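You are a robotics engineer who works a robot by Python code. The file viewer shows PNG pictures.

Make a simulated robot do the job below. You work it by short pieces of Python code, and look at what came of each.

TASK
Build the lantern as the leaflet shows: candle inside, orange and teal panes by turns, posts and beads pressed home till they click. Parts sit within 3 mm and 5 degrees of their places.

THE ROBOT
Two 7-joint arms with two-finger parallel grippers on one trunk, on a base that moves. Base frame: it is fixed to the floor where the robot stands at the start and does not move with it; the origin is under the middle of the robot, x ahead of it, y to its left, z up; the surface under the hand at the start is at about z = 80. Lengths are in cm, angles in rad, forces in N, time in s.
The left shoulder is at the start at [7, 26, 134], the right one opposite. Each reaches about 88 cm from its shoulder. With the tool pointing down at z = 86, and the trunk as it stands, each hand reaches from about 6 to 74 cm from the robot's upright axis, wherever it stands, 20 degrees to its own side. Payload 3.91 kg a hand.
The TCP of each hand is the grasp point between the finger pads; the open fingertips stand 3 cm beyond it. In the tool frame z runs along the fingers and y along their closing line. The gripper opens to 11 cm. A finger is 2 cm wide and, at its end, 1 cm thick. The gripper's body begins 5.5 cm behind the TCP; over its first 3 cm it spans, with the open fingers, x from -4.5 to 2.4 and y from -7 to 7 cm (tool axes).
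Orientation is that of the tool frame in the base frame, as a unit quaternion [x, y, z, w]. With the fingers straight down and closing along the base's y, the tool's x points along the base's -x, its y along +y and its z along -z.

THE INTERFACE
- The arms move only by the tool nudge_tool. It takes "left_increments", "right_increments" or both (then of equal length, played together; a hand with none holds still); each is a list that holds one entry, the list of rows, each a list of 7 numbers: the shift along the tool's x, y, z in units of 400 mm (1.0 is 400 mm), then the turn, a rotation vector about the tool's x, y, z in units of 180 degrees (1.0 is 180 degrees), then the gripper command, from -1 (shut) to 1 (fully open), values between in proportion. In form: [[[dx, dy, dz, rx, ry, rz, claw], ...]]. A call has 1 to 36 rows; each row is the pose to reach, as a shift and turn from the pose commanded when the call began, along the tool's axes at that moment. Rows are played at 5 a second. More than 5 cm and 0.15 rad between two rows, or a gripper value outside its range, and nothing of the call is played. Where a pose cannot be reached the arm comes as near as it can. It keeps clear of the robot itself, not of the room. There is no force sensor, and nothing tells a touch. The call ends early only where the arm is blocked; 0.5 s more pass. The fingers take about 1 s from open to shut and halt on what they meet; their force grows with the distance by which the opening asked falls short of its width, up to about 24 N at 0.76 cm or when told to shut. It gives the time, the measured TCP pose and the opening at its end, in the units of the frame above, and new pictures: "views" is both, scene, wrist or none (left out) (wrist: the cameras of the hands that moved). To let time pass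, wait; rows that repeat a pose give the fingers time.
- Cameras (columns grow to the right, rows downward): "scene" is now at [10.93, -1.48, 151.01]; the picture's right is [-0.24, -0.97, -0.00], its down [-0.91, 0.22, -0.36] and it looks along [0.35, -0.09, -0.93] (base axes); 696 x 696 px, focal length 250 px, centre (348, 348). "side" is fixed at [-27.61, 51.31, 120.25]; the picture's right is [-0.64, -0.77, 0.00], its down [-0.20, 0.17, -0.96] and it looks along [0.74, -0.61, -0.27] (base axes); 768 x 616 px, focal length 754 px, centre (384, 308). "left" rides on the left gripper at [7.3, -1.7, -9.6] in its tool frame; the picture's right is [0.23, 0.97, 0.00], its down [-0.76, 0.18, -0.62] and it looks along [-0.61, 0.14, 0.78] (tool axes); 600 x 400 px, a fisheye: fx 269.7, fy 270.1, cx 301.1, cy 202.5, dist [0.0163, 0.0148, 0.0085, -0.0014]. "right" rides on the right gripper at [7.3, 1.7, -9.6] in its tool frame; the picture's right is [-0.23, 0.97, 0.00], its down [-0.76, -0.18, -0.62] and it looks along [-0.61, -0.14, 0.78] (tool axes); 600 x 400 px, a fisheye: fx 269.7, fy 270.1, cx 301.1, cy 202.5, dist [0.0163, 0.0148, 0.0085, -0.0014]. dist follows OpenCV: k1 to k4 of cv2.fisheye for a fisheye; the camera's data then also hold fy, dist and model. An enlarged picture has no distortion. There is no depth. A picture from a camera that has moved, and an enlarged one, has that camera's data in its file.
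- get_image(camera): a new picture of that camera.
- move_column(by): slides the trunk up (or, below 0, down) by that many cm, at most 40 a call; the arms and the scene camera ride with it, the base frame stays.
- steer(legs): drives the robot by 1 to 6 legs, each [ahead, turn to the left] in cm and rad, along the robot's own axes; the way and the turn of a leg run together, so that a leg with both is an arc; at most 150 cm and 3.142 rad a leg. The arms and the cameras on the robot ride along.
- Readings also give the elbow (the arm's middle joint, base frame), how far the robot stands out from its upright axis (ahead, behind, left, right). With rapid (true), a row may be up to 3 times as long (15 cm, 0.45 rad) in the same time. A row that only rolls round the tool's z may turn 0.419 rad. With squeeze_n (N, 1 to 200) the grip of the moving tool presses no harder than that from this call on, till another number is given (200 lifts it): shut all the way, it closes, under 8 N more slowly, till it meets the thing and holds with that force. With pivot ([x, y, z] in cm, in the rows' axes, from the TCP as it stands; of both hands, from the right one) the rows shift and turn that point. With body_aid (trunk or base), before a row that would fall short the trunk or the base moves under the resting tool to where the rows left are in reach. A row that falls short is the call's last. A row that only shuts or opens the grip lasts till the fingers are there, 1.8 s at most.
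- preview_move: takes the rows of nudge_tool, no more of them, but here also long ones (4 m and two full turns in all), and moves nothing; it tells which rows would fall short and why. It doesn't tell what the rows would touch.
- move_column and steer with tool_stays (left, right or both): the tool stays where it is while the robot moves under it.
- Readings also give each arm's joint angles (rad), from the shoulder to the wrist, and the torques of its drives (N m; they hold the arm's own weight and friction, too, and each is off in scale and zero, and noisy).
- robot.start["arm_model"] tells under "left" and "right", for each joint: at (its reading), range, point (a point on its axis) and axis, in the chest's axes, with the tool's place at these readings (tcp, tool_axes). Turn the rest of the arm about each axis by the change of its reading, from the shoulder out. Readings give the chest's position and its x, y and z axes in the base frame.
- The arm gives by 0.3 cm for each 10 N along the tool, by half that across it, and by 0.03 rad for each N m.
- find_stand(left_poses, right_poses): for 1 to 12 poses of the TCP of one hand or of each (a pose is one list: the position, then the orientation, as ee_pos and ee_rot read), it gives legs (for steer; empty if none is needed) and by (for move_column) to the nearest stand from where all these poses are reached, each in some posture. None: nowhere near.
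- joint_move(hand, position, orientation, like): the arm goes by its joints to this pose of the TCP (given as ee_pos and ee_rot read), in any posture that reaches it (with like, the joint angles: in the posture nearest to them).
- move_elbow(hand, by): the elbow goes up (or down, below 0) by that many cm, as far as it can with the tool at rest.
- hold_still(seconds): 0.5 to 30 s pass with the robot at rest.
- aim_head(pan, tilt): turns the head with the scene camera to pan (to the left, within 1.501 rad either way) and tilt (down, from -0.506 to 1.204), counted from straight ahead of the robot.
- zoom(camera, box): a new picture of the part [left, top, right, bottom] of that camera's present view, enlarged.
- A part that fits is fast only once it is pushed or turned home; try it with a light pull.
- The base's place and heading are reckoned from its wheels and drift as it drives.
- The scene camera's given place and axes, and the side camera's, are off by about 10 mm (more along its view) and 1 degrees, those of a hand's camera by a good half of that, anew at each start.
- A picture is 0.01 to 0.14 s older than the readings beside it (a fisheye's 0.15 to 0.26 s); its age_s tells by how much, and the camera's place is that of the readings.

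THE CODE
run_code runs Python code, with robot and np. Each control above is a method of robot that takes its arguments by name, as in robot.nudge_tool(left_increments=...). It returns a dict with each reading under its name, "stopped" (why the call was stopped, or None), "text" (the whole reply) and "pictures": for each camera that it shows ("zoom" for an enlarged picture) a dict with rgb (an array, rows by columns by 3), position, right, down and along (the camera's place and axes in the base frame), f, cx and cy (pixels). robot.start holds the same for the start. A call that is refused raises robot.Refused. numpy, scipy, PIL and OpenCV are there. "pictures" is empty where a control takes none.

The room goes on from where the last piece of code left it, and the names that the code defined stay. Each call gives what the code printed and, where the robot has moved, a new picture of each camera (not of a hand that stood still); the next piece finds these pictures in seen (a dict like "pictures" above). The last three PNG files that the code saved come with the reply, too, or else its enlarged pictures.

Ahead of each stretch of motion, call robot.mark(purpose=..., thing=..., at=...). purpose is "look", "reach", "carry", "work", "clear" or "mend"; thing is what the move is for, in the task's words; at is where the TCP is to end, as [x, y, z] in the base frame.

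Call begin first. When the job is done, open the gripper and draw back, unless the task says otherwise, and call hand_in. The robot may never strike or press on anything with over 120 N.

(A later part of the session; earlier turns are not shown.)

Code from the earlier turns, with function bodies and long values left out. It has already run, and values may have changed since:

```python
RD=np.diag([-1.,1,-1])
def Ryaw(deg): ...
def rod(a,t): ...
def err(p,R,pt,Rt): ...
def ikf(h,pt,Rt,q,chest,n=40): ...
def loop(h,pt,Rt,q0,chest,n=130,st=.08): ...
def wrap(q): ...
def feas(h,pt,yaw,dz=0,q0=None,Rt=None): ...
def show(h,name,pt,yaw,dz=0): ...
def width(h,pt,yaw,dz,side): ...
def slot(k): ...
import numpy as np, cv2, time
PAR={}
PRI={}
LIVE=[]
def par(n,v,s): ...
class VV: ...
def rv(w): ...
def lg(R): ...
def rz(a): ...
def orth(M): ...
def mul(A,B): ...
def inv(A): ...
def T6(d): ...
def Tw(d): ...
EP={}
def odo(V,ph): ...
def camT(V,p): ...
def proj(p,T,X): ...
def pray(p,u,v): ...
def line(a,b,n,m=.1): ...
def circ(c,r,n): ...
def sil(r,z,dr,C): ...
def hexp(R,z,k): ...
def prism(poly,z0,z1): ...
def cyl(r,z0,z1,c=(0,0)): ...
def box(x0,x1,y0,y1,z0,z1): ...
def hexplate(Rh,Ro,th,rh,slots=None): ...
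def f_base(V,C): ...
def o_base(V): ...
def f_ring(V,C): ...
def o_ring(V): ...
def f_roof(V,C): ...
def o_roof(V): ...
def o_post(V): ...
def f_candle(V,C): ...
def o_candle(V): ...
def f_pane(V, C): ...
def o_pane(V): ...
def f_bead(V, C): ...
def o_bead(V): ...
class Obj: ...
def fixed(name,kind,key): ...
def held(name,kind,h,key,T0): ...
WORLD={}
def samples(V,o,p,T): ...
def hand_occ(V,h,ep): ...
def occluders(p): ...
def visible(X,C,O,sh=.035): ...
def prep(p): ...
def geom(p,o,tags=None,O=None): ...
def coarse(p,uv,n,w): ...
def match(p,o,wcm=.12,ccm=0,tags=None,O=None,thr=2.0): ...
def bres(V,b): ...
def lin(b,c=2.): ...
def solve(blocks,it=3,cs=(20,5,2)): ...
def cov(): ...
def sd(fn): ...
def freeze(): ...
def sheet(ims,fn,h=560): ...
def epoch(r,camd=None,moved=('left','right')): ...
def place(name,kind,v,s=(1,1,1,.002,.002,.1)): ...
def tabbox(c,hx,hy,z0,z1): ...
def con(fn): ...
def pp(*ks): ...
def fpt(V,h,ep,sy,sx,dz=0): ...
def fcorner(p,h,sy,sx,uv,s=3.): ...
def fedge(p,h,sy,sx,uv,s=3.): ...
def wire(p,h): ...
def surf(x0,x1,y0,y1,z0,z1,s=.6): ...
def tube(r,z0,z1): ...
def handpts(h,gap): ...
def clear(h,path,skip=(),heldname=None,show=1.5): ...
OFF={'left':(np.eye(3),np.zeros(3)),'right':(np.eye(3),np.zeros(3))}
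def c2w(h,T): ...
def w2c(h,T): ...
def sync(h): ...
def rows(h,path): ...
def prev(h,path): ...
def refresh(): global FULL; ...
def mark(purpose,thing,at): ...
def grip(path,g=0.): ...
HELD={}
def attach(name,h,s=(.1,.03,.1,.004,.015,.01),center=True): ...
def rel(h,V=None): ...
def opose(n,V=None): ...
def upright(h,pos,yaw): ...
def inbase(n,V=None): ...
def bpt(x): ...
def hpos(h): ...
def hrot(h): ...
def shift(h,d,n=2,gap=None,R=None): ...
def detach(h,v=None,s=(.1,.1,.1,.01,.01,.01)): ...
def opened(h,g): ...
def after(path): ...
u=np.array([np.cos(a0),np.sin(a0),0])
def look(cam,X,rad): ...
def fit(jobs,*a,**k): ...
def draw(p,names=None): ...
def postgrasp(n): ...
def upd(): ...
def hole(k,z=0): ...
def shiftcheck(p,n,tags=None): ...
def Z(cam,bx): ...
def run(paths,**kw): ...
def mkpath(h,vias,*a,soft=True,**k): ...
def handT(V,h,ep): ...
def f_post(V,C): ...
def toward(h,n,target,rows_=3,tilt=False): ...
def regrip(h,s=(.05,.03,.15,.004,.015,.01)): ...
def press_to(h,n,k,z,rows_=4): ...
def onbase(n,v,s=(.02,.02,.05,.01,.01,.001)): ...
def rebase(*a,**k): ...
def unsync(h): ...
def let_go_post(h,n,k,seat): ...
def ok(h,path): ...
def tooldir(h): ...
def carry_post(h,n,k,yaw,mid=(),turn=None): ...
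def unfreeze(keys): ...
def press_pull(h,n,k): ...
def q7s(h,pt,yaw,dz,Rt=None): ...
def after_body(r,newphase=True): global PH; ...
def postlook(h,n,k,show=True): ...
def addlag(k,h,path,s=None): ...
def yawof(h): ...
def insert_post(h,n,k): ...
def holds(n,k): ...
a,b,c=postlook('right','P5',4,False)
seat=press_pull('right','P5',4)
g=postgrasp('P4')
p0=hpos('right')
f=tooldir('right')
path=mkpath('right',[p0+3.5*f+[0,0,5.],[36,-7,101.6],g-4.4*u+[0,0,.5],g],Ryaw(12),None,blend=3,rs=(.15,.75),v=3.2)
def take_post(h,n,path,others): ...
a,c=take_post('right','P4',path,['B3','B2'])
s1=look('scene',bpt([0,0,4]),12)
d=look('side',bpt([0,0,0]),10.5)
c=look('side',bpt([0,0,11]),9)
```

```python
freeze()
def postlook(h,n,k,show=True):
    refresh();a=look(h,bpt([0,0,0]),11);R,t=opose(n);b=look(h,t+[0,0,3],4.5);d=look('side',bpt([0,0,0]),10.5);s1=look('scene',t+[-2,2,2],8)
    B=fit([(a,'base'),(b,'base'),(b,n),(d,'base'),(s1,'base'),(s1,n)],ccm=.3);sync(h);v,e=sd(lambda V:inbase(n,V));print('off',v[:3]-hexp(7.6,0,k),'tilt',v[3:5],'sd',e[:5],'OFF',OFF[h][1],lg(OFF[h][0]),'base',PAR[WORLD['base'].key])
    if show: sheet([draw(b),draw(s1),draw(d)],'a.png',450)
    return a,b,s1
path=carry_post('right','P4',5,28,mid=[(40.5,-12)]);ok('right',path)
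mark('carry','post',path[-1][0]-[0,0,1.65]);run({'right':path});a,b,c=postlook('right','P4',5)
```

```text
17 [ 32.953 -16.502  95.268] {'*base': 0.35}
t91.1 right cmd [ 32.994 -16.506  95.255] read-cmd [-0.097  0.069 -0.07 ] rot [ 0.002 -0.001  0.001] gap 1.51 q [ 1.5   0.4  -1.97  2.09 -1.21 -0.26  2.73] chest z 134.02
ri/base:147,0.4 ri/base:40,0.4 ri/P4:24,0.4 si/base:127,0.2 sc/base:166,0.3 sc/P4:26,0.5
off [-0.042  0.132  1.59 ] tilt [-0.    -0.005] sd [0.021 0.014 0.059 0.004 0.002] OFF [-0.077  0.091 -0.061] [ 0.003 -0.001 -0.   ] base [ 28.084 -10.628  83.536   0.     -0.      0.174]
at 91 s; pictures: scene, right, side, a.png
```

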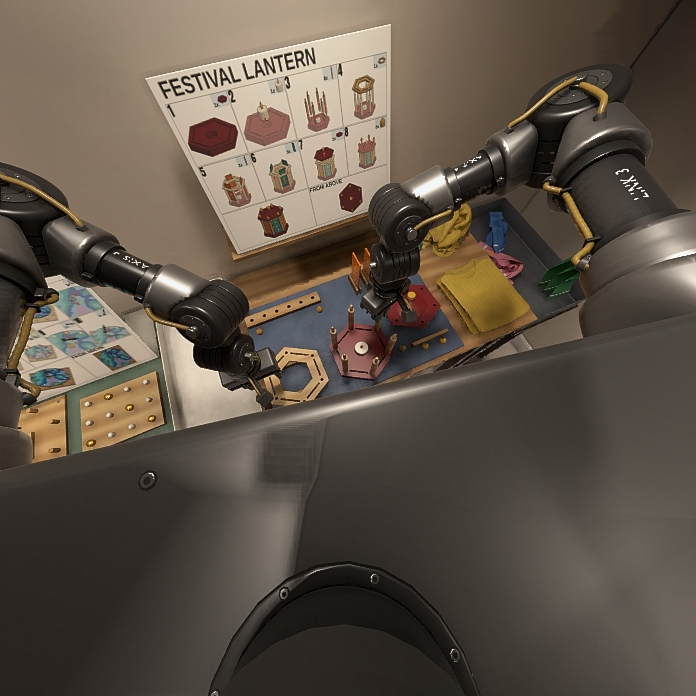

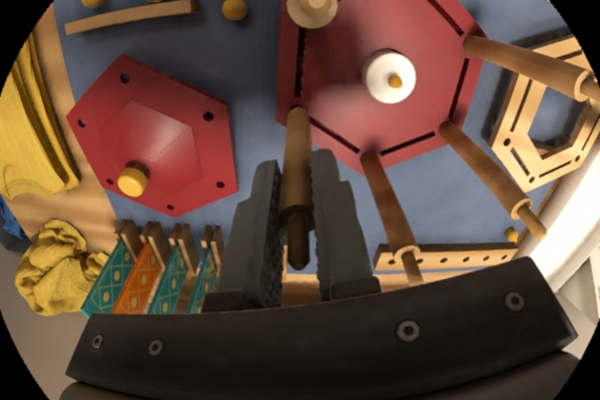

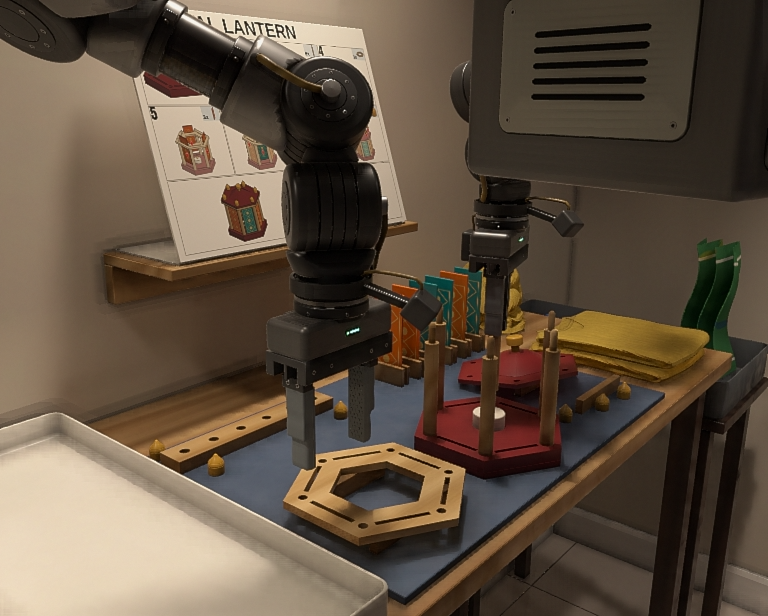

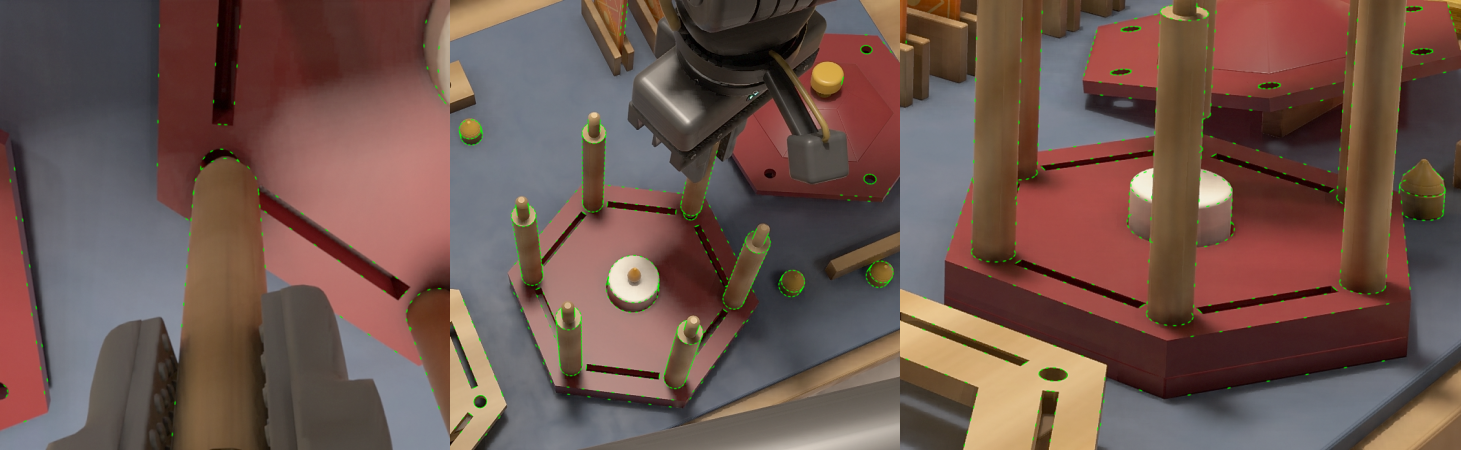

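```python
def postlook(h,n,k,show=True):
    refresh();a=look(h,bpt([0,0,0]),11);R,t=opose(n);b=look(h,t+[0,0,3],4.5);b2=look(h,t+[0,0,11],3);d=look('side',bpt([0,0,0]),10.5);s1=look('scene',t+[-2,2,2],8)
    B=fit([(a,'base'),(b,'base'),(b,n),(b2,n,['sh','peg']),(d,'base'),(s1,'base'),(s1,n)],ccm=.3);sync(h);v,e=sd(lambda V:inbase(n,V));print('off',v[:3]-hexp(7.6,0,k),'tilt',v[3:5],'sd',e[:5],'OFF',OFF[h][1],lg(OFF[h][0]),'base',PAR[WORLD['base'].key])
    if show: sheet([draw(b),draw(b2),draw(d)],'a.png',450)
    return a,b,s1
postlook('right','P4',5,False)
r=insert_post('right','P4',5)
seat=press_pull('right','P4',5)
```

```text
ri/base:146,0.4 ri/base:40,0.4 ri/P4:24,0.4 ri/P4:14,0.3 si/base:127,0.2 sc/base:166,0.3 sc/P4:26,0.4
off [-0.042  0.136  1.577] tilt [ 0.001 -0.005] sd [0.017 0.014 0.051 0.002 0.001] OFF [-0.08   0.092 -0.064] [ 0.003 -0.001 -0.   ] base [ 28.084 -10.628  83.536   0.     -0.      0.174]
move [ 0.065 -0.126 -0.277]
t91.8 right cmd [ 33.059 -16.632  94.978] read-cmd [-0.002  0.034 -0.167] rot [ 0.002 -0.001 -0.001] gap 1.51 q [ 1.5   0.41 -1.98  2.08 -1.21 -0.27  2.72] chest z 134.02
ri/base:148,0.5 ri/base:41,0.3 ri/P4:24,0.3 ri/P4:14,0.2 si/base:127,0.2 sc/base:166,0.3 sc/P4:26,0.7
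off [-0.009  0.008  1.329] tilt [ 0.002 -0.006] sd [0.014 0.014 0.04  0.002 0.001] OFF [-0.085  0.084 -0.028] [ 0.003 -0.     0.   ] base [ 28.088 -10.633  83.534   0.     -0.      0.174]
move [ 0.011 -0.006 -1.379]
t93.0 right cmd [ 33.07  -16.638  93.599] read-cmd [0.048 0.005 0.045] rot [ 0.003  0.002 -0.   ] gap 1.51 q [ 1.48  0.4  -2.    2.05 -1.18 -0.29  2.69] chest z 133.95
ri/base:139,0.4 ri/base:32,0.3 ri/P4:24,0.4 ri/P4:14,0.2 si/base:123,0.2 sc/base:159,0.3 sc/P4:26,0.6
off [ 0.023 -0.04   0.024] tilt [ 0.005 -0.013] sd [0.014 0.01  0.045 0.002 0.001] OFF [-0.032 -0.02   0.088] [ 0.005  0.002 -0.001] base [ 28.1   -10.635  83.537   0.     -0.      0.174]
t94.8 right cmd [ 33.07  -16.638  93.9  ] read-cmd [ 0.252  0.052 -0.193] rot [-0.004 -0.008  0.   ] gap 1.51 q [ 1.48  0.4  -2.    2.05 -1.18 -0.29  2.69] chest z 134.01
ri/base:139,0.5 ri/base:32,0.3 ri/P4:21,0.4 ri/P4:14,0.1 si/base:126,0.2 sc/base:158,0.3 sc/P4:25,0.6
off [ 0.014 -0.001  0.012] tilt [ 0.003 -0.003] sd [0.014 0.011 0.046 0.002 0.001] OFF [ 0.137  0.031 -0.227] [-0.004 -0.007  0.001] base [ 28.263 -10.827  83.601  -0.006  -0.001   0.183]
ri/base:139,0.4 ri/base:32,0.3 ri/P4:24,0.4 ri/P4:14,0.2 si/base:126,0.3 sc/base:158,0.3 sc/P4:25,0.4
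off [ 0.007 -0.001  0.01 ] tilt [ 0.003 -0.002] sd [0.015 0.011 0.046 0.002 0.001] OFF [ 0.124  0.039 -0.228] [-0.004 -0.008  0.001] base [ 28.263 -10.828  83.602  -0.006  -0.001   0.183]
hole lift 0.10511649777419052 post out 0.01012607208559757
at 95 s; pictures: scene, right, side, a.png
```

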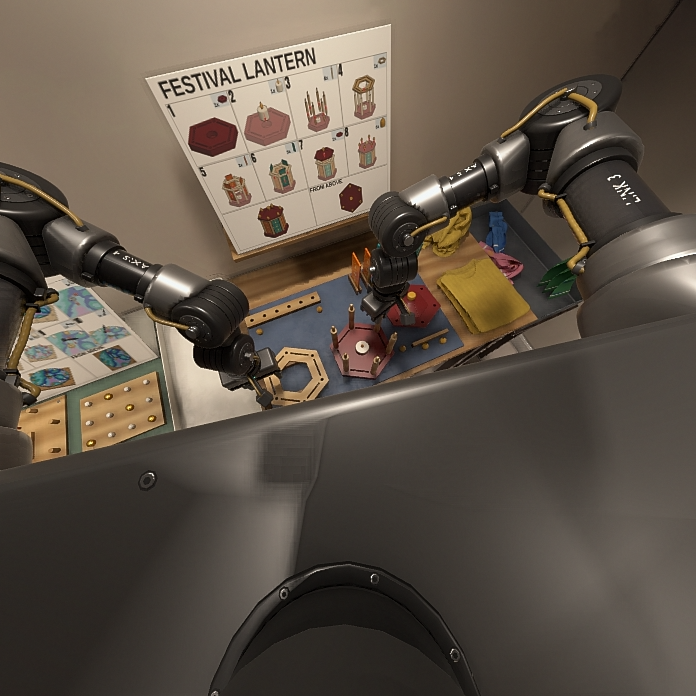

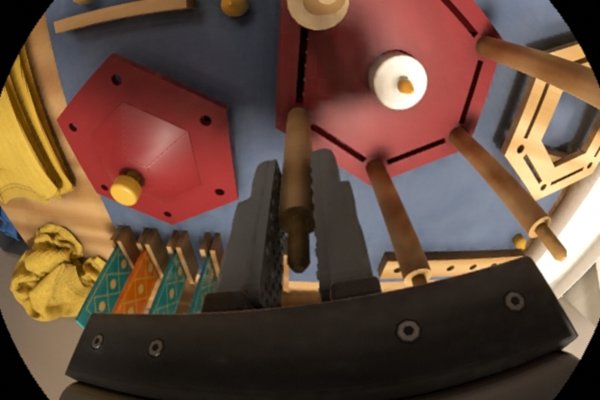

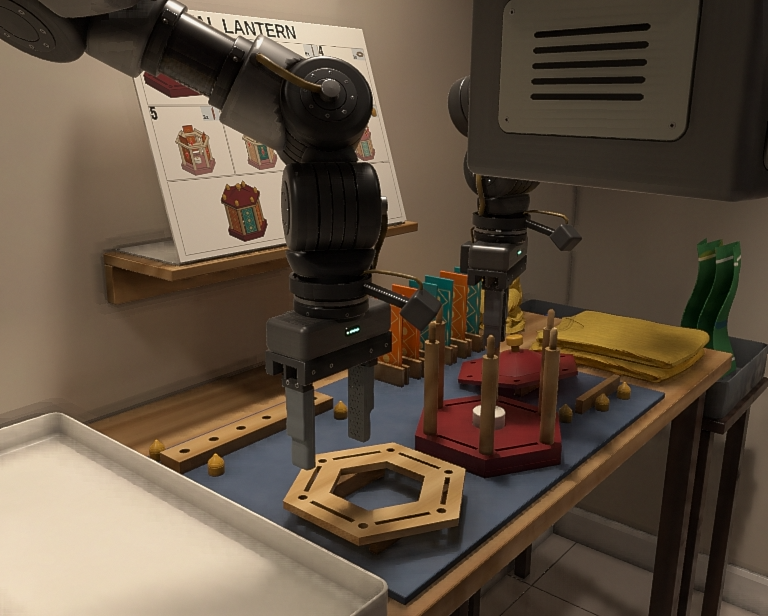

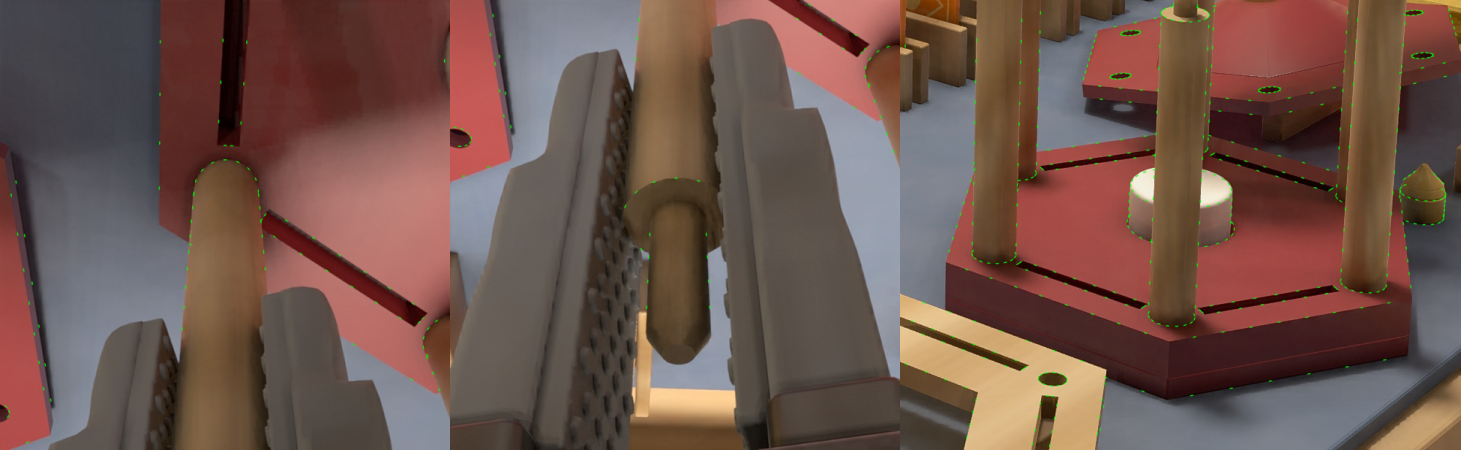

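```python
assert holds('P4',5)
def let_go_post(h,n,k,seat):
    p=mkpath(h,[seat+OFF[h][1]+[0,0,.03]],n=2,soft=False);p+=[(p[-1][0],p[-1][1],2.6)]
    mark('clear','post',hpos(h));run({h:p});HELD.pop(h);rebase((.2,.2,.01,.001,.001,.02));onbase(n,np.r_[hexp(7.6,0,k),0,0,0]);unsync(h)
    d=look('side',bpt([0,0,0]),10.5);a=look(h,bpt([0,0,0]),11);fit([(a,'base'),(d,'base')],verbose=False);freeze()
let_go_post('right','P4',5,seat)
zt=PAR['fing'][0];print('fingertip',zt)
def panegrasp(n,depth=1.0):
    R,t=opose(n);return t+[0,0,PAR['fing'][0]-depth]
p0=hpos('right');f=tooldir('right');w=panegrasp('N1')+[0,0,2.2]
pr=mkpath('right',[p0+3.2*f+[0,0,3],w-5*u+[0,0,1.5],w],Ryaw(np.degrees(PAR['N1_0'][5])),None,blend=3,v=3.)
print(clear('right',pr))
Rg,tg=opose('ring');yw=np.degrees(PAR['ring_0'][5]);rg=tg+Rg@[0,6.28,-1.55+zt];print(rg,hpos('left'))
pl=mkpath('left',[rg],Ryaw(yw),5.3,v=2.);print(clear('left',pl));ok('right',pr)
mark('reach','ring',rg)
n=max(len(pl),len(pr));pl=mkpath('left',[rg],Ryaw(yw),5.3,n=n-1);run({'left':pl,'right':pr});refresh()
a=look('left',tg+Rg@[0,2,0],9);c=look('side',tg,10);b=look('right',opose('N1')[1]+[0,-2,-4],8)
fit([(a,'ring'),(c,'ring'),(b,'N1'),(b,'N2'),(b,'B3')]);print(sync('left'),sync('right'));freeze()
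print('ring in tool',mul(inv(handT(VV(),'left',max(EP))),opose('ring')));sheet([draw(a),draw(c)],'a.png',500)
```

```text
t95.7 right cmd [ 33.07  -16.638  93.6  ] read-cmd [ 0.092 -0.027  0.086] rot [-0.001  0.001  0.001] gap 2.6 q [ 1.48  0.4  -2.    2.04 -1.18 -0.28  2.69] chest z 134.03
fingertip 2.5345655960156575
{'P4': 0.36, 'N1': 1.16, 'N2': 1.33}
[23.211 15.472 85.127] [23.11  15.628 92.586]
{'ring': 0.66, 'tray': 0.73, 'mat': 1.25}
t98.4 left cmd [23.29  15.37  85.042] read-cmd [-0.027  0.13  -0.049] rot [ 0.002 -0.001  0.003] gap 5.33 q [ 1.31  0.25 -2.25  2.1  -1.02 -0.58 -2.75] chest z 133.8
t98.4 right cmd [ 51.258 -14.529  98.138] read-cmd [ 0.101  0.077 -0.098] rot [-0.001  0.001  0.002] gap 2.6 q [ 1.58  0.23 -1.96  1.32 -1.2   0.1   2.49] chest z 133.8
le/ring:197,0.5 si/ring:186,0.2 ri/N1:52,0.7 ri/N2:36,1.0
(array([-0.062,  0.167, -0.028]), array([ 0.001, -0.001,  0.004])) (array([ 0.017,  0.096, -0.14 ]), array([-0.001,  0.   ,  0.002]))
ring in tool (array([[-1.   , -0.   ,  0.   ],
       [-0.   ,  1.   ,  0.004],
       [-0.   ,  0.004, -1.   ]]), array([ 0.032, -6.345,  0.848]))
at 98 s; pictures: scene, right, left, side, a.png
```

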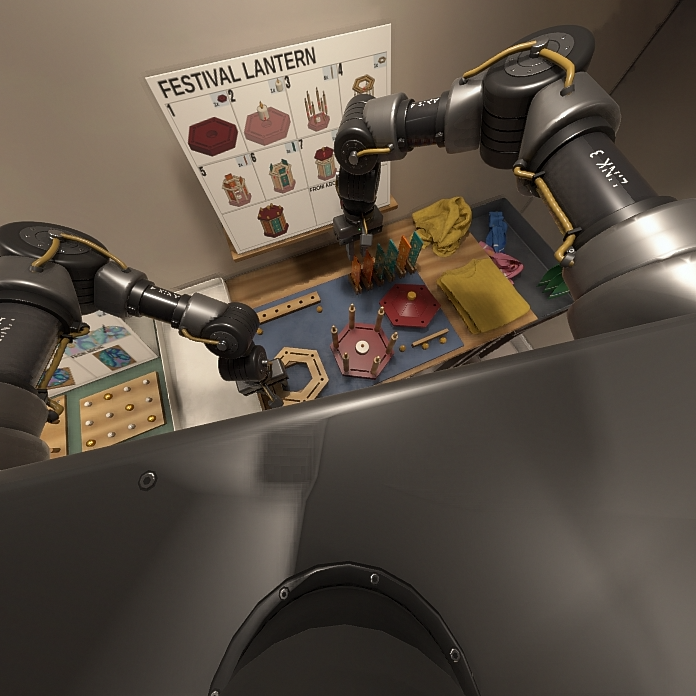

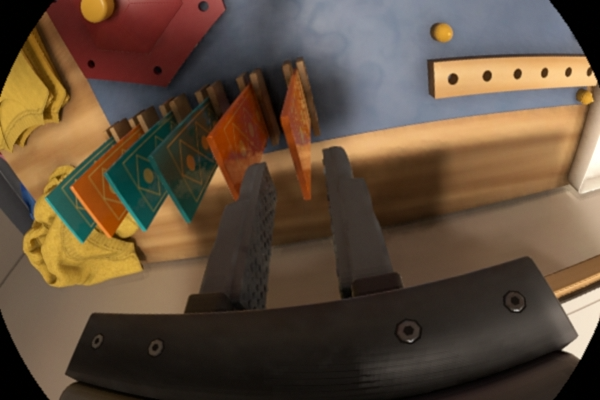

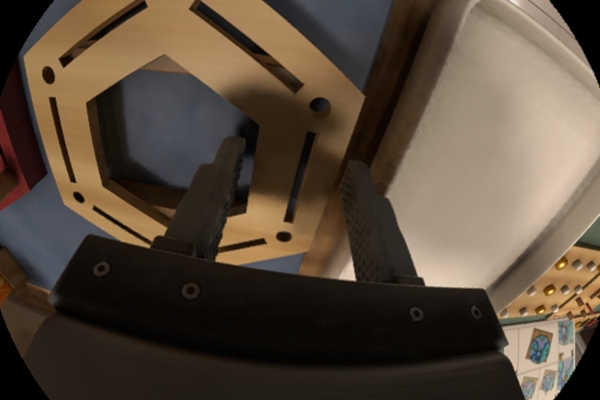

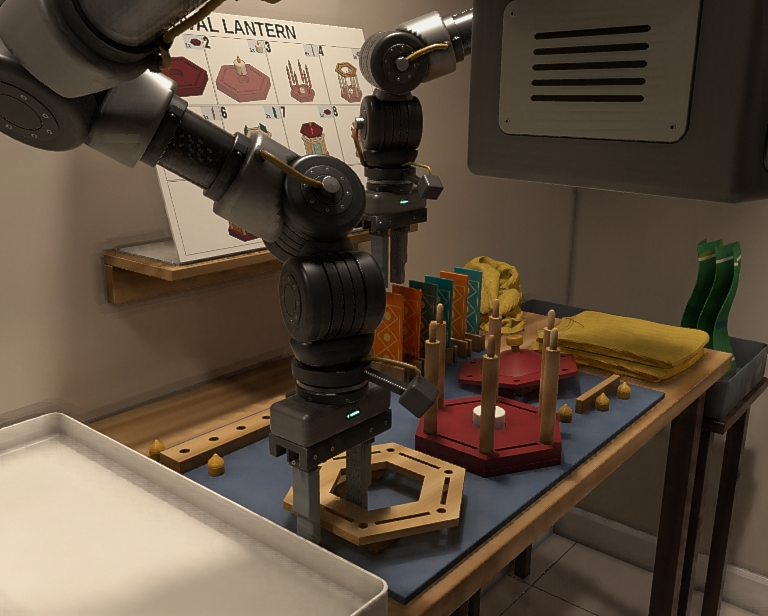

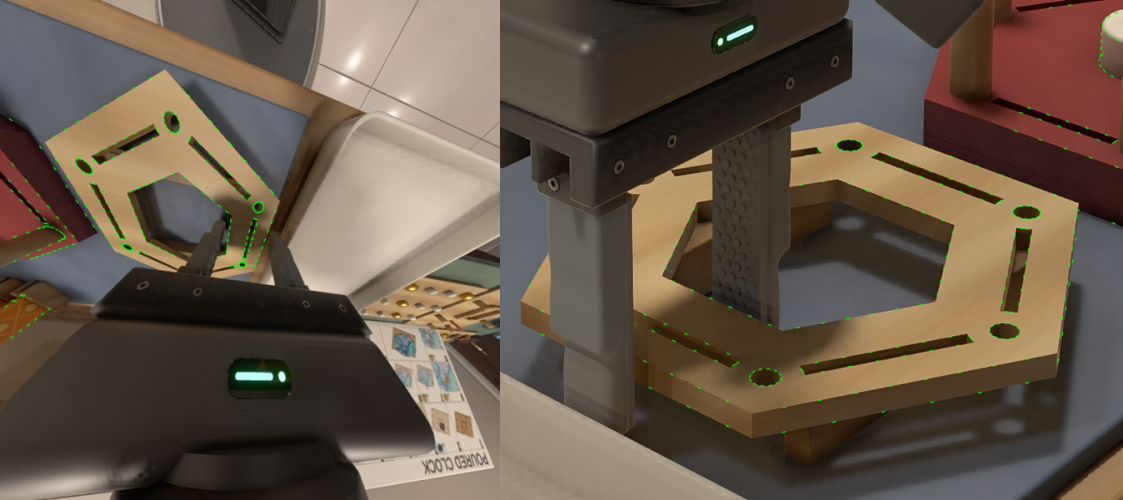

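```python
c0=opened('left',0.);mark('carry','ring',bpt([0,6.28,12.65]))
run({'left':c0});attach('ring','left',(.1,.1,.15,.04,.02,.01),center=False)
run({'left':mkpath('left',[hpos('left')+[0,0,5]],v=2.5)});refresh()
def ringlook(show=True,ccm=.5):
    R,t=opose('ring');a=look('left',t+R@[-3,0,0],5.5);a2=look('left',t+R@[0,6,0],3.5);c=look('side',t,10);s1=look('scene',t,10)
    fit([(a,'ring'),(a2,'ring'),(c,'ring'),(s1,'ring')],ccm=ccm);print('rel',rel('left')[1],lg(rel('left')[0]@RD),'pose',opose('ring')[1],lg(opose('ring')[0]),sync('left'))
    if show: sheet([draw(a),draw(c),draw(s1)],'a.png',450)
ringlook()
```

```text
t99.9 left cmd [23.29  15.37  85.042] read-cmd [0.049 0.185 0.091] rot [0.003 0.001 0.003] gap 3.8 q [ 1.31  0.25 -2.25  2.1  -1.02 -0.57 -2.75] chest z 133.8
t101.4 left cmd [23.29  15.37  90.042] read-cmd [0.047 0.079 0.037] rot [0.003 0.001 0.003] gap 3.8 q [ 1.43  0.23 -2.22  2.25 -1.09 -0.52 -2.59] chest z 133.71
le/ring:153,0.5 le/ring:46,0.8 si/ring:190,0.2 sc/ring:166,0.1
rel [ 0.093 -6.271  0.88 ] [ 0.004 -0.002 -0.001] pose [24.365  9.315 89.203] [0.002 0.    0.186] (array([0.011, 0.119, 0.079]), array([0.003, 0.001, 0.003]))
at 101 s; pictures: scene, left, side, a.png
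```

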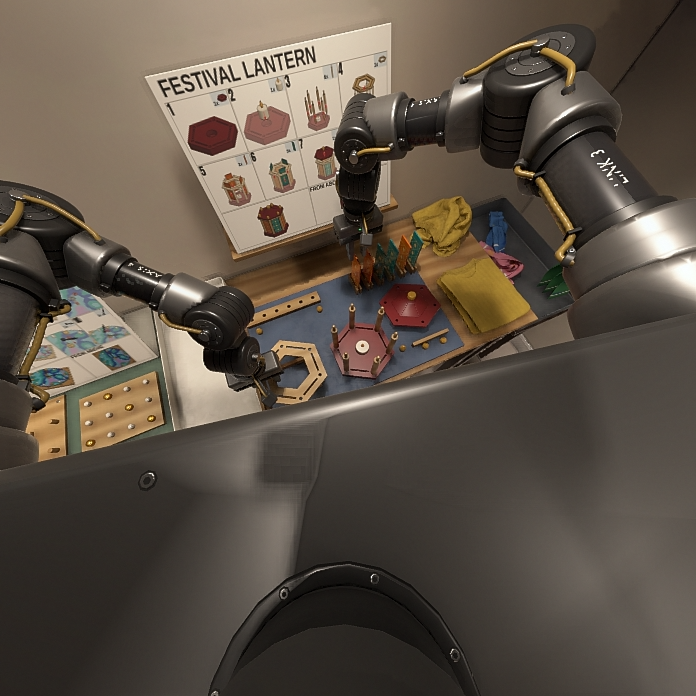

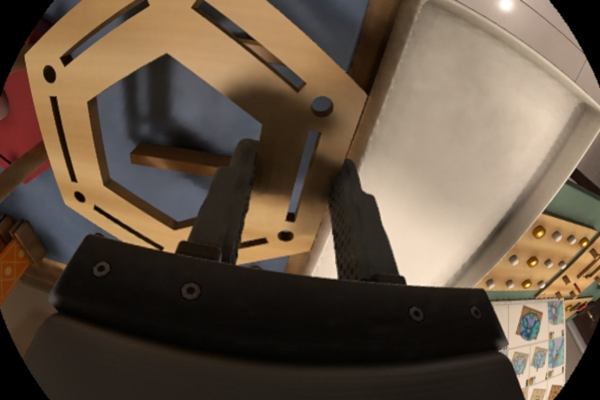

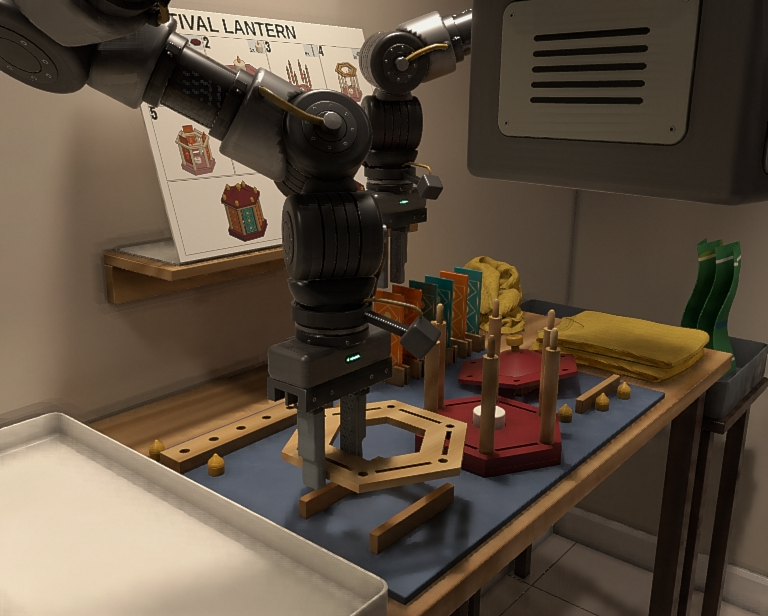

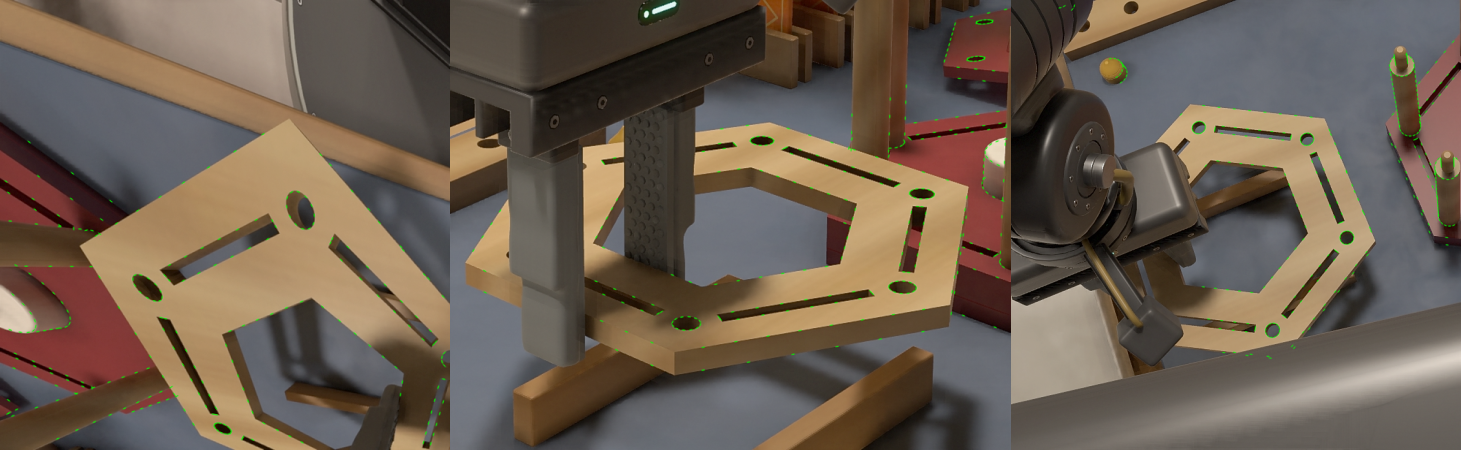

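```python
freeze()
def handfor(h,Tobj): return mul(Tobj,inv(rel(h)))
def inb(x,yaw=0): return mul(opose('base'),(rz(yaw),np.array(x,float)))
R1,p1=handfor('left',inb([0,0,14.7]));p0=hpos('left')
path=mkpath('left',[[p0[0],p0[1],p1[2]+2.4],p1+[0,0,2.4],p1],R1,blend=2.5,v=2.8,rs=(.1,.8))
print(len(path),p1,clear('left',path,heldname='ring'));ok('left',path)
run({'left':path});refresh()
PS6=['P1','P3','P2','P6','P5','P4']
def platelook(h,n,show=True,ccm=.35,posts=True):
    refresh();R,t=opose(n);a=look(h,t+R@[-3,0,0],5.5) if n=='ring' else look(h,t,9);c=look('side',t+[0,0,-2],10);d=look('side',bpt([0,0,0]),10.5);s1=look('scene',t+[0,0,-4],12)
    fit([(a,n),(c,n),(d,'base'),(s1,n),(s1,'base')]+([(c,m,['body']) for m in('P3','P2','P6')] if posts else []),ccm=ccm);sync(h);v,e=sd(lambda V:inbase(n,V));print('in base',v,'sd',e,'OFF',OFF[h][1],lg(OFF[h][0]),'base',PAR[WORLD['base'].key])
    if show: sheet([draw(a),draw(c),draw(s1)],'a.png',500)
    return a,c,s1
a,c,s1=platelook('left','ring')
```

```text
16 [27.267 -4.724 99.15 ] {'*P5': 1.22, '*P4': 1.23, '*P3': 1.24, '*P2': 1.25, '*P1': 1.26, '*P6': 1.26}
t104.9 left cmd [27.256 -4.844 99.07 ] read-cmd [0.017 0.079 0.105] rot [-0.004  0.002  0.008] gap 3.8 q [ 1.66 -0.23 -1.99  1.9  -1.12 -0.05 -2.43] chest z 134.17
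le/ring:155,0.5 si/ring:186,0.3 si/base:130,0.2 sc/ring:144,0.2 sc/base:74,0.3 si/P3:14,0.8 si/P2:10,0.4 si/P6:12,1.0
in base [ 0.062  0.026 14.796  0.003  0.006  0.005] sd [0.01  0.015 0.009 0.001 0.    0.001] OFF [0.037 0.165 0.141] [-0.003  0.003  0.008] base [ 28.3   -10.894  83.546   0.     -0.      0.181]
at 105 s; pictures: scene, left, side, a.png
```

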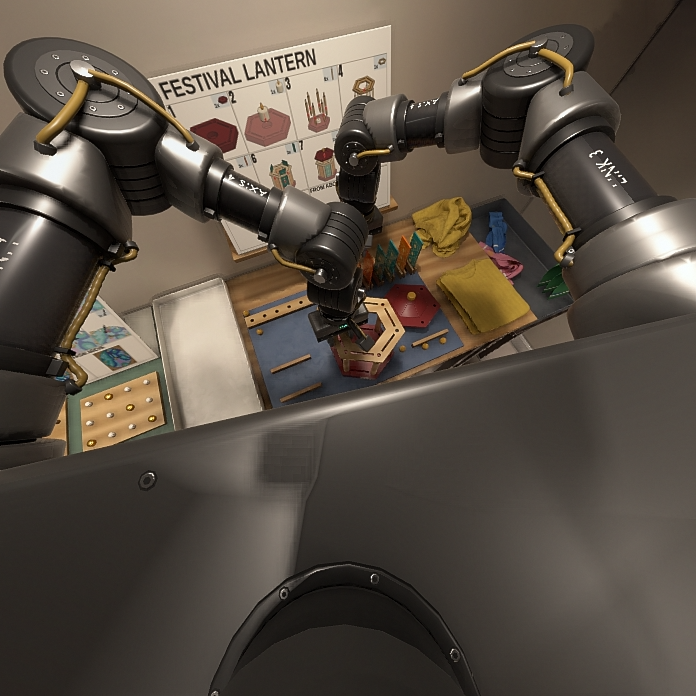

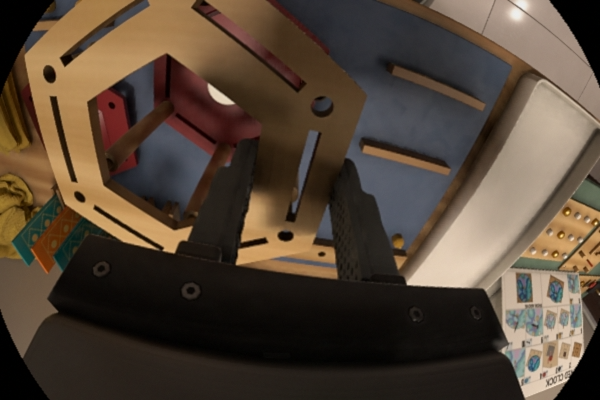

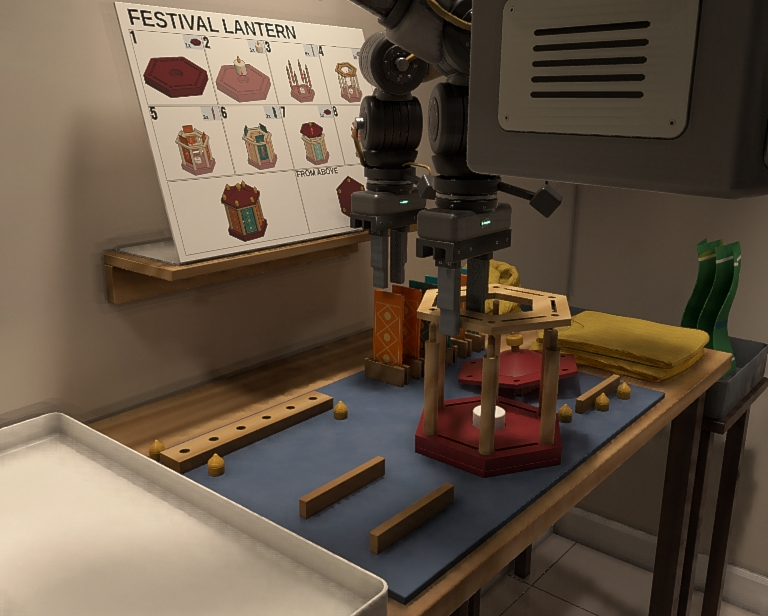

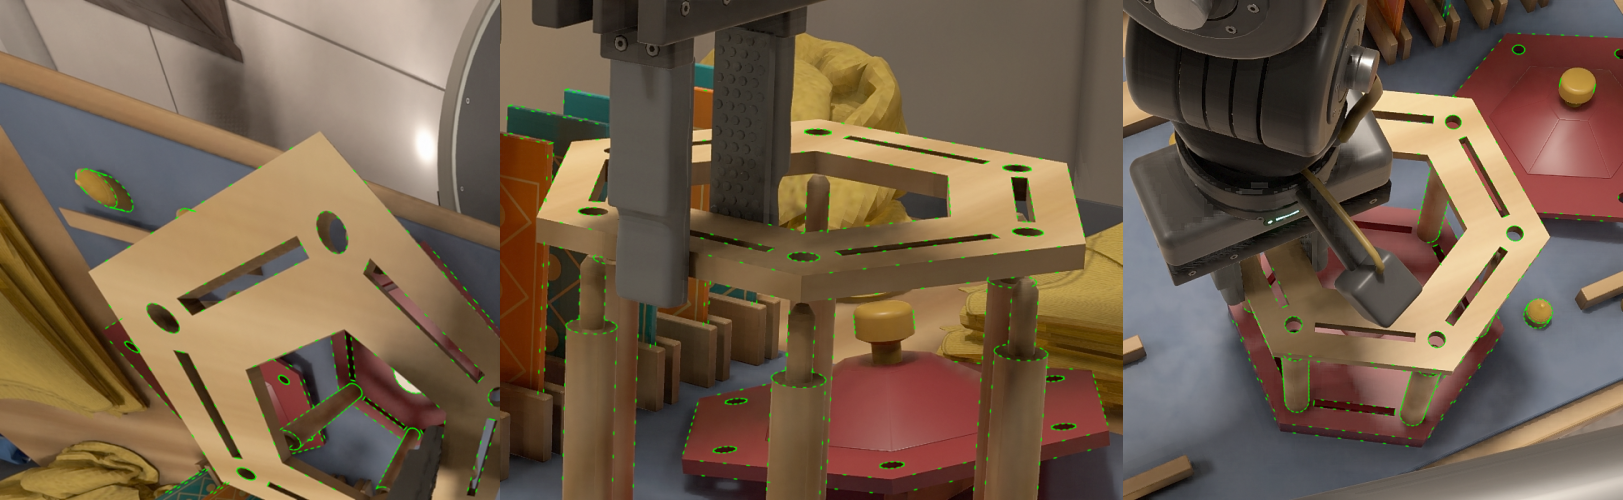

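```python
freeze()
R1,p1=handfor('left',inb([0,0,13.3]));p0=hpos('left')
path=mkpath('left',[[p1[0],p1[1],p0[2]-.5],p1],R1,n=4,blend=.3,rs=(0,.4));run({'left':path});rebase();a,c,s1=platelook('left','ring')
```

```text
t105.9 left cmd [27.231 -4.88  97.613] read-cmd [0.074 0.111 0.212] rot [-0.004 -0.004  0.005] gap 3.8 q [ 1.63 -0.25 -2.02  1.87 -1.12 -0.08 -2.44] chest z 134.17
le/ring:153,0.4 si/ring:185,0.3 si/base:130,0.2 sc/ring:141,0.2 sc/base:70,0.4 si/P3:17,0.5 si/P2:12,0.8 si/P6:16,1.0
in base [-0.022 -0.049 13.352 -0.007 -0.001 -0.003] sd [0.01  0.014 0.009 0.001 0.001 0.001] OFF [0.038 0.11  0.192] [-0.002 -0.004  0.005] base [ 28.306 -10.898  83.539   0.     -0.      0.181]
at 106 s; pictures: scene, left, side, a.png
```

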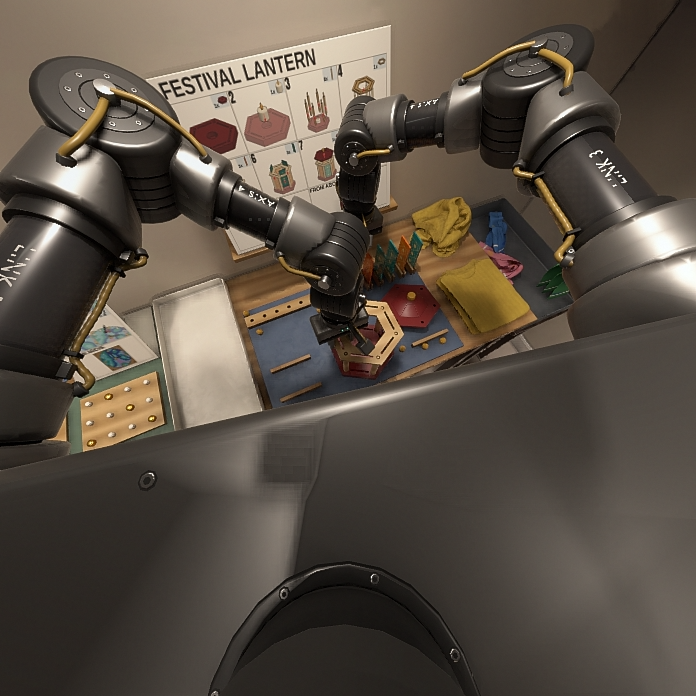

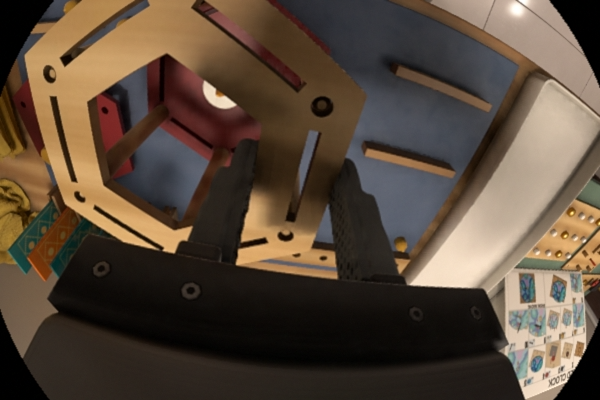

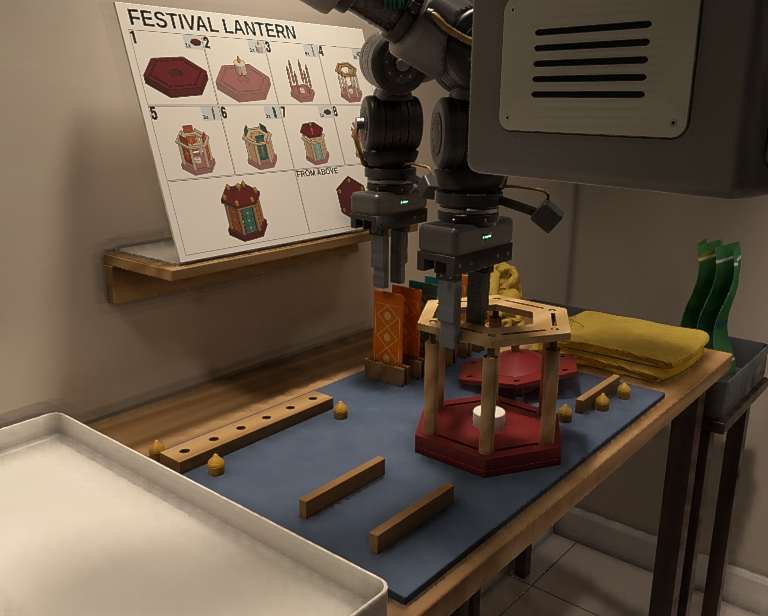

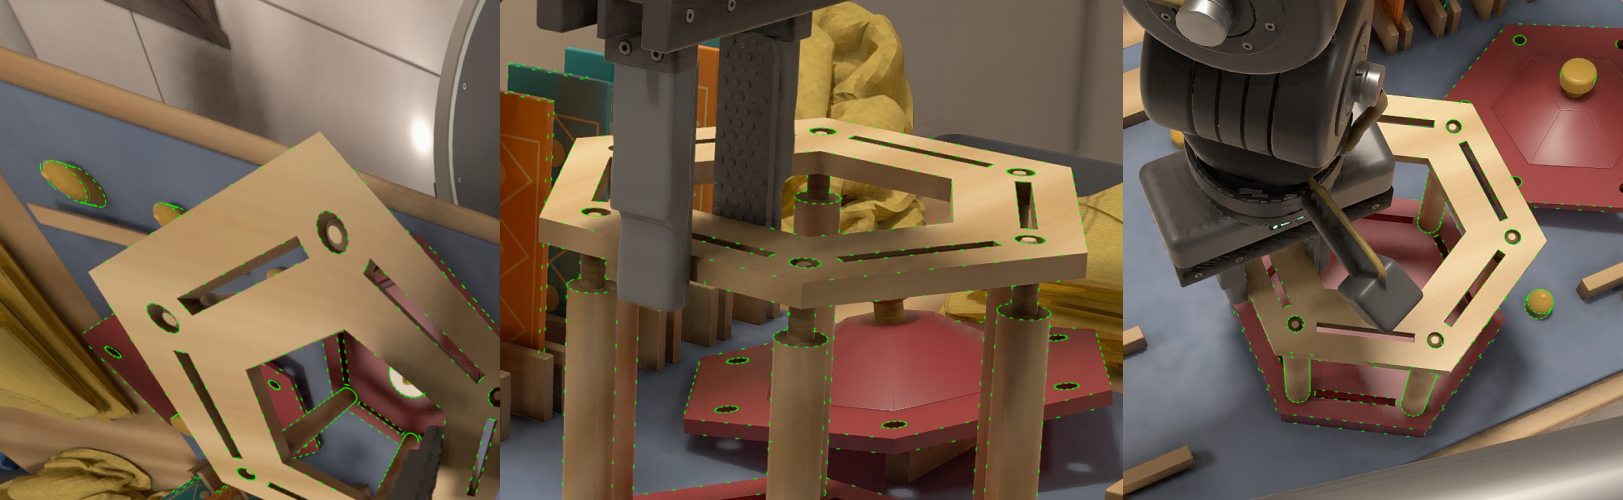

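```python
freeze()
d=bpt([0,0,11.72])-opose('ring')[1];d[:2]*=.7
run({'left':shift('left',d,n=4)});regrip('left',(.03,.03,.05,.01,.01,.005));rebase();a,c,s1=platelook('left','ring')
```

```text
t107.0 left cmd [27.24  -4.843 95.981] read-cmd [0.029 0.109 0.271] rot [-0.006 -0.003  0.006] gap 3.8 q [ 1.6  -0.25 -2.04  1.85 -1.1  -0.1  -2.46] chest z 134.17
le/ring:143,0.4 si/ring:155,0.2 si/base:130,0.2 sc/ring:129,0.2 sc/base:67,0.3 si/P3:19,0.4 si/P2:14,0.6 si/P6:17,0.9
in base [-0.045  0.024 11.862 -0.006  0.001 -0.003] sd [0.009 0.013 0.008 0.001 0.001 0.001] OFF [0.004 0.131 0.313] [-0.004 -0.003  0.005] base [ 28.313 -10.906  83.534   0.     -0.      0.181]
at 107 s; pictures: scene, left, side, a.png
```

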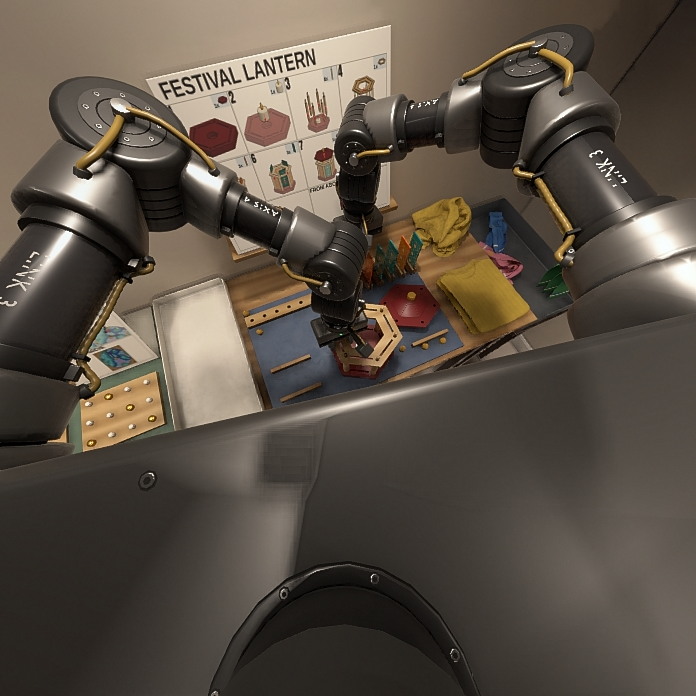

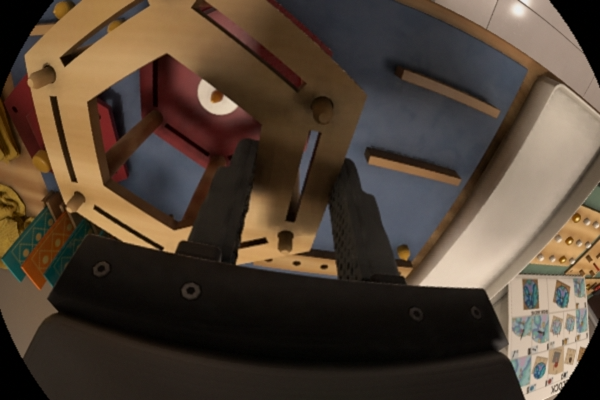

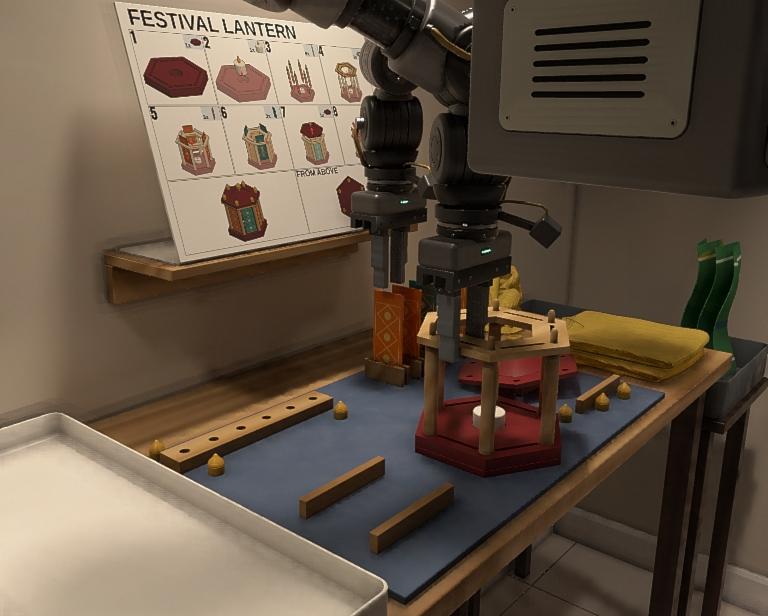

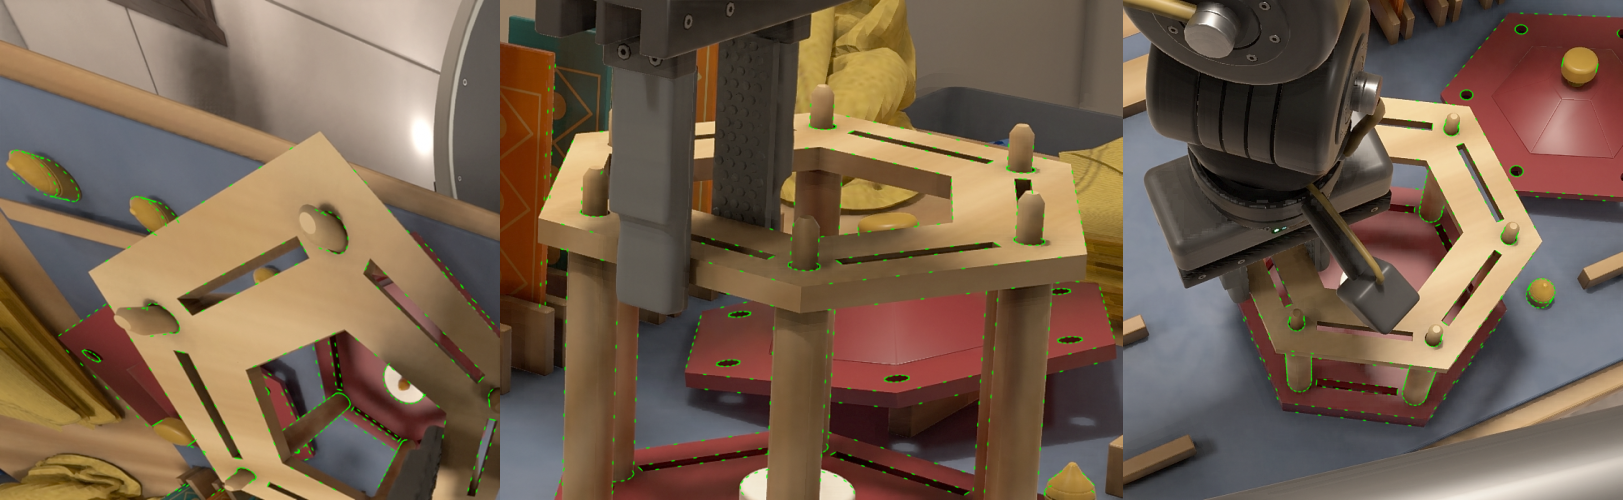

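```python
freeze()
v=inbase('ring');p0=hpos('left');o=opened('left',5.3);mark('clear','ring',[38,17,92]);run({'left':o})
HELD.pop('left');rebase();onbase('ring',[v[0],v[1],11.8,0,0,v[5]],(.05,.05,.05,.006,.006,.006));unsync('left')
p0=hpos('left')
pl=mkpath('left',[p0+[0,0,5.],p0+[3,10,5],[39.5,18,92]],Ryaw(35),3.2,blend=3,gs=(.45,.9),rs=(.2,.9));print(len(pl),clear('left',pl));ok('left',pl)
PAR['dpane'][2]=PAR['N1_0'][2]-PAR['mat'][0];PRI['dpane'][0][2]=PAR['dpane'][2];print(PAR['dpane'])
def panegrasp(n,depth=.95):
    R,t=opose(n);c=t+R@[0,0,-(PAR['dpane'][2]-1.3)];return np.array([t[0],t[1],t[2]+PAR['fing'][0]-depth])+(R[:,1]*[1,1,0])*((c-t)@(R[:,1]*[1,1,0]))
def paneyaw(n): R=opose(n)[0];return np.degrees(np.arctan2(R[1,0],R[0,0]))
g=panegrasp('N1');print(g,opose('N1')[1])
run({'left':pl});refresh()
c=look('side',bpt([0,0,10]),10);d=look('side',bpt([0,0,0]),10.5);s1=look('scene',bpt([0,0,7]),12)
fit([(c,'ring'),(d,'base'),(s1,'ring'),(s1,'base')]+[(c,m,['body','peg']) for m in('P3','P2','P6','P4')]);print(inbase('ring'),PAR[WORLD['base'].key]);freeze()
sheet([draw(c),draw(s1)],'a.png',560)
pr=mkpath('right',[g],Ryaw(paneyaw('N1')),v=1.5);print(clear('right',pr));mark('reach','orange pane',g);run({'right':grip(pr)})
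```

```text
t107.8 left cmd [27.24  -4.843 95.981] read-cmd [-0.009  0.122  0.186] rot [-0.006 -0.001  0.007] gap 5.32 q [ 1.6  -0.25 -2.05  1.85 -1.1  -0.1  -2.46] chest z 134.17
15 {'ring': 0.56}
[ 2.582  0.19  13.073]
[ 51.161 -14.212  96.003] [ 51.22  -14.524  94.415]
t111.4 left cmd [39.45 18.01 92.  ] read-cmd [0.068 0.258 0.017] rot [-0.006 -0.003  0.   ] gap 3.14 q [ 1.59  0.36 -2.2   1.83 -0.96 -0.14 -2.68] chest z 133.66
si/ring:229,0.2 si/base:130,0.2 sc/ring:248,0.2 sc/base:97,0.2 si/P3:24,1.0 si/P2:18,0.9 si/P6:20,1.1 si/P4:17,0.6
[-0.028  0.037 11.807  0.     0.    -0.001] [ 28.315 -10.911  83.535   0.001  -0.001   0.181]
{'N1': 0.78, 'N2': 1.45}
t113.2 right cmd [ 51.144 -14.309  96.143] read-cmd [ 0.043 -0.06   0.015] rot [-0.003  0.001  0.002] gap 0.29 q [ 1.55  0.22 -1.98  1.3  -1.17  0.09  2.48] chest z 133.66
at 113 s; pictures: scene, right, left, side, a.png
```

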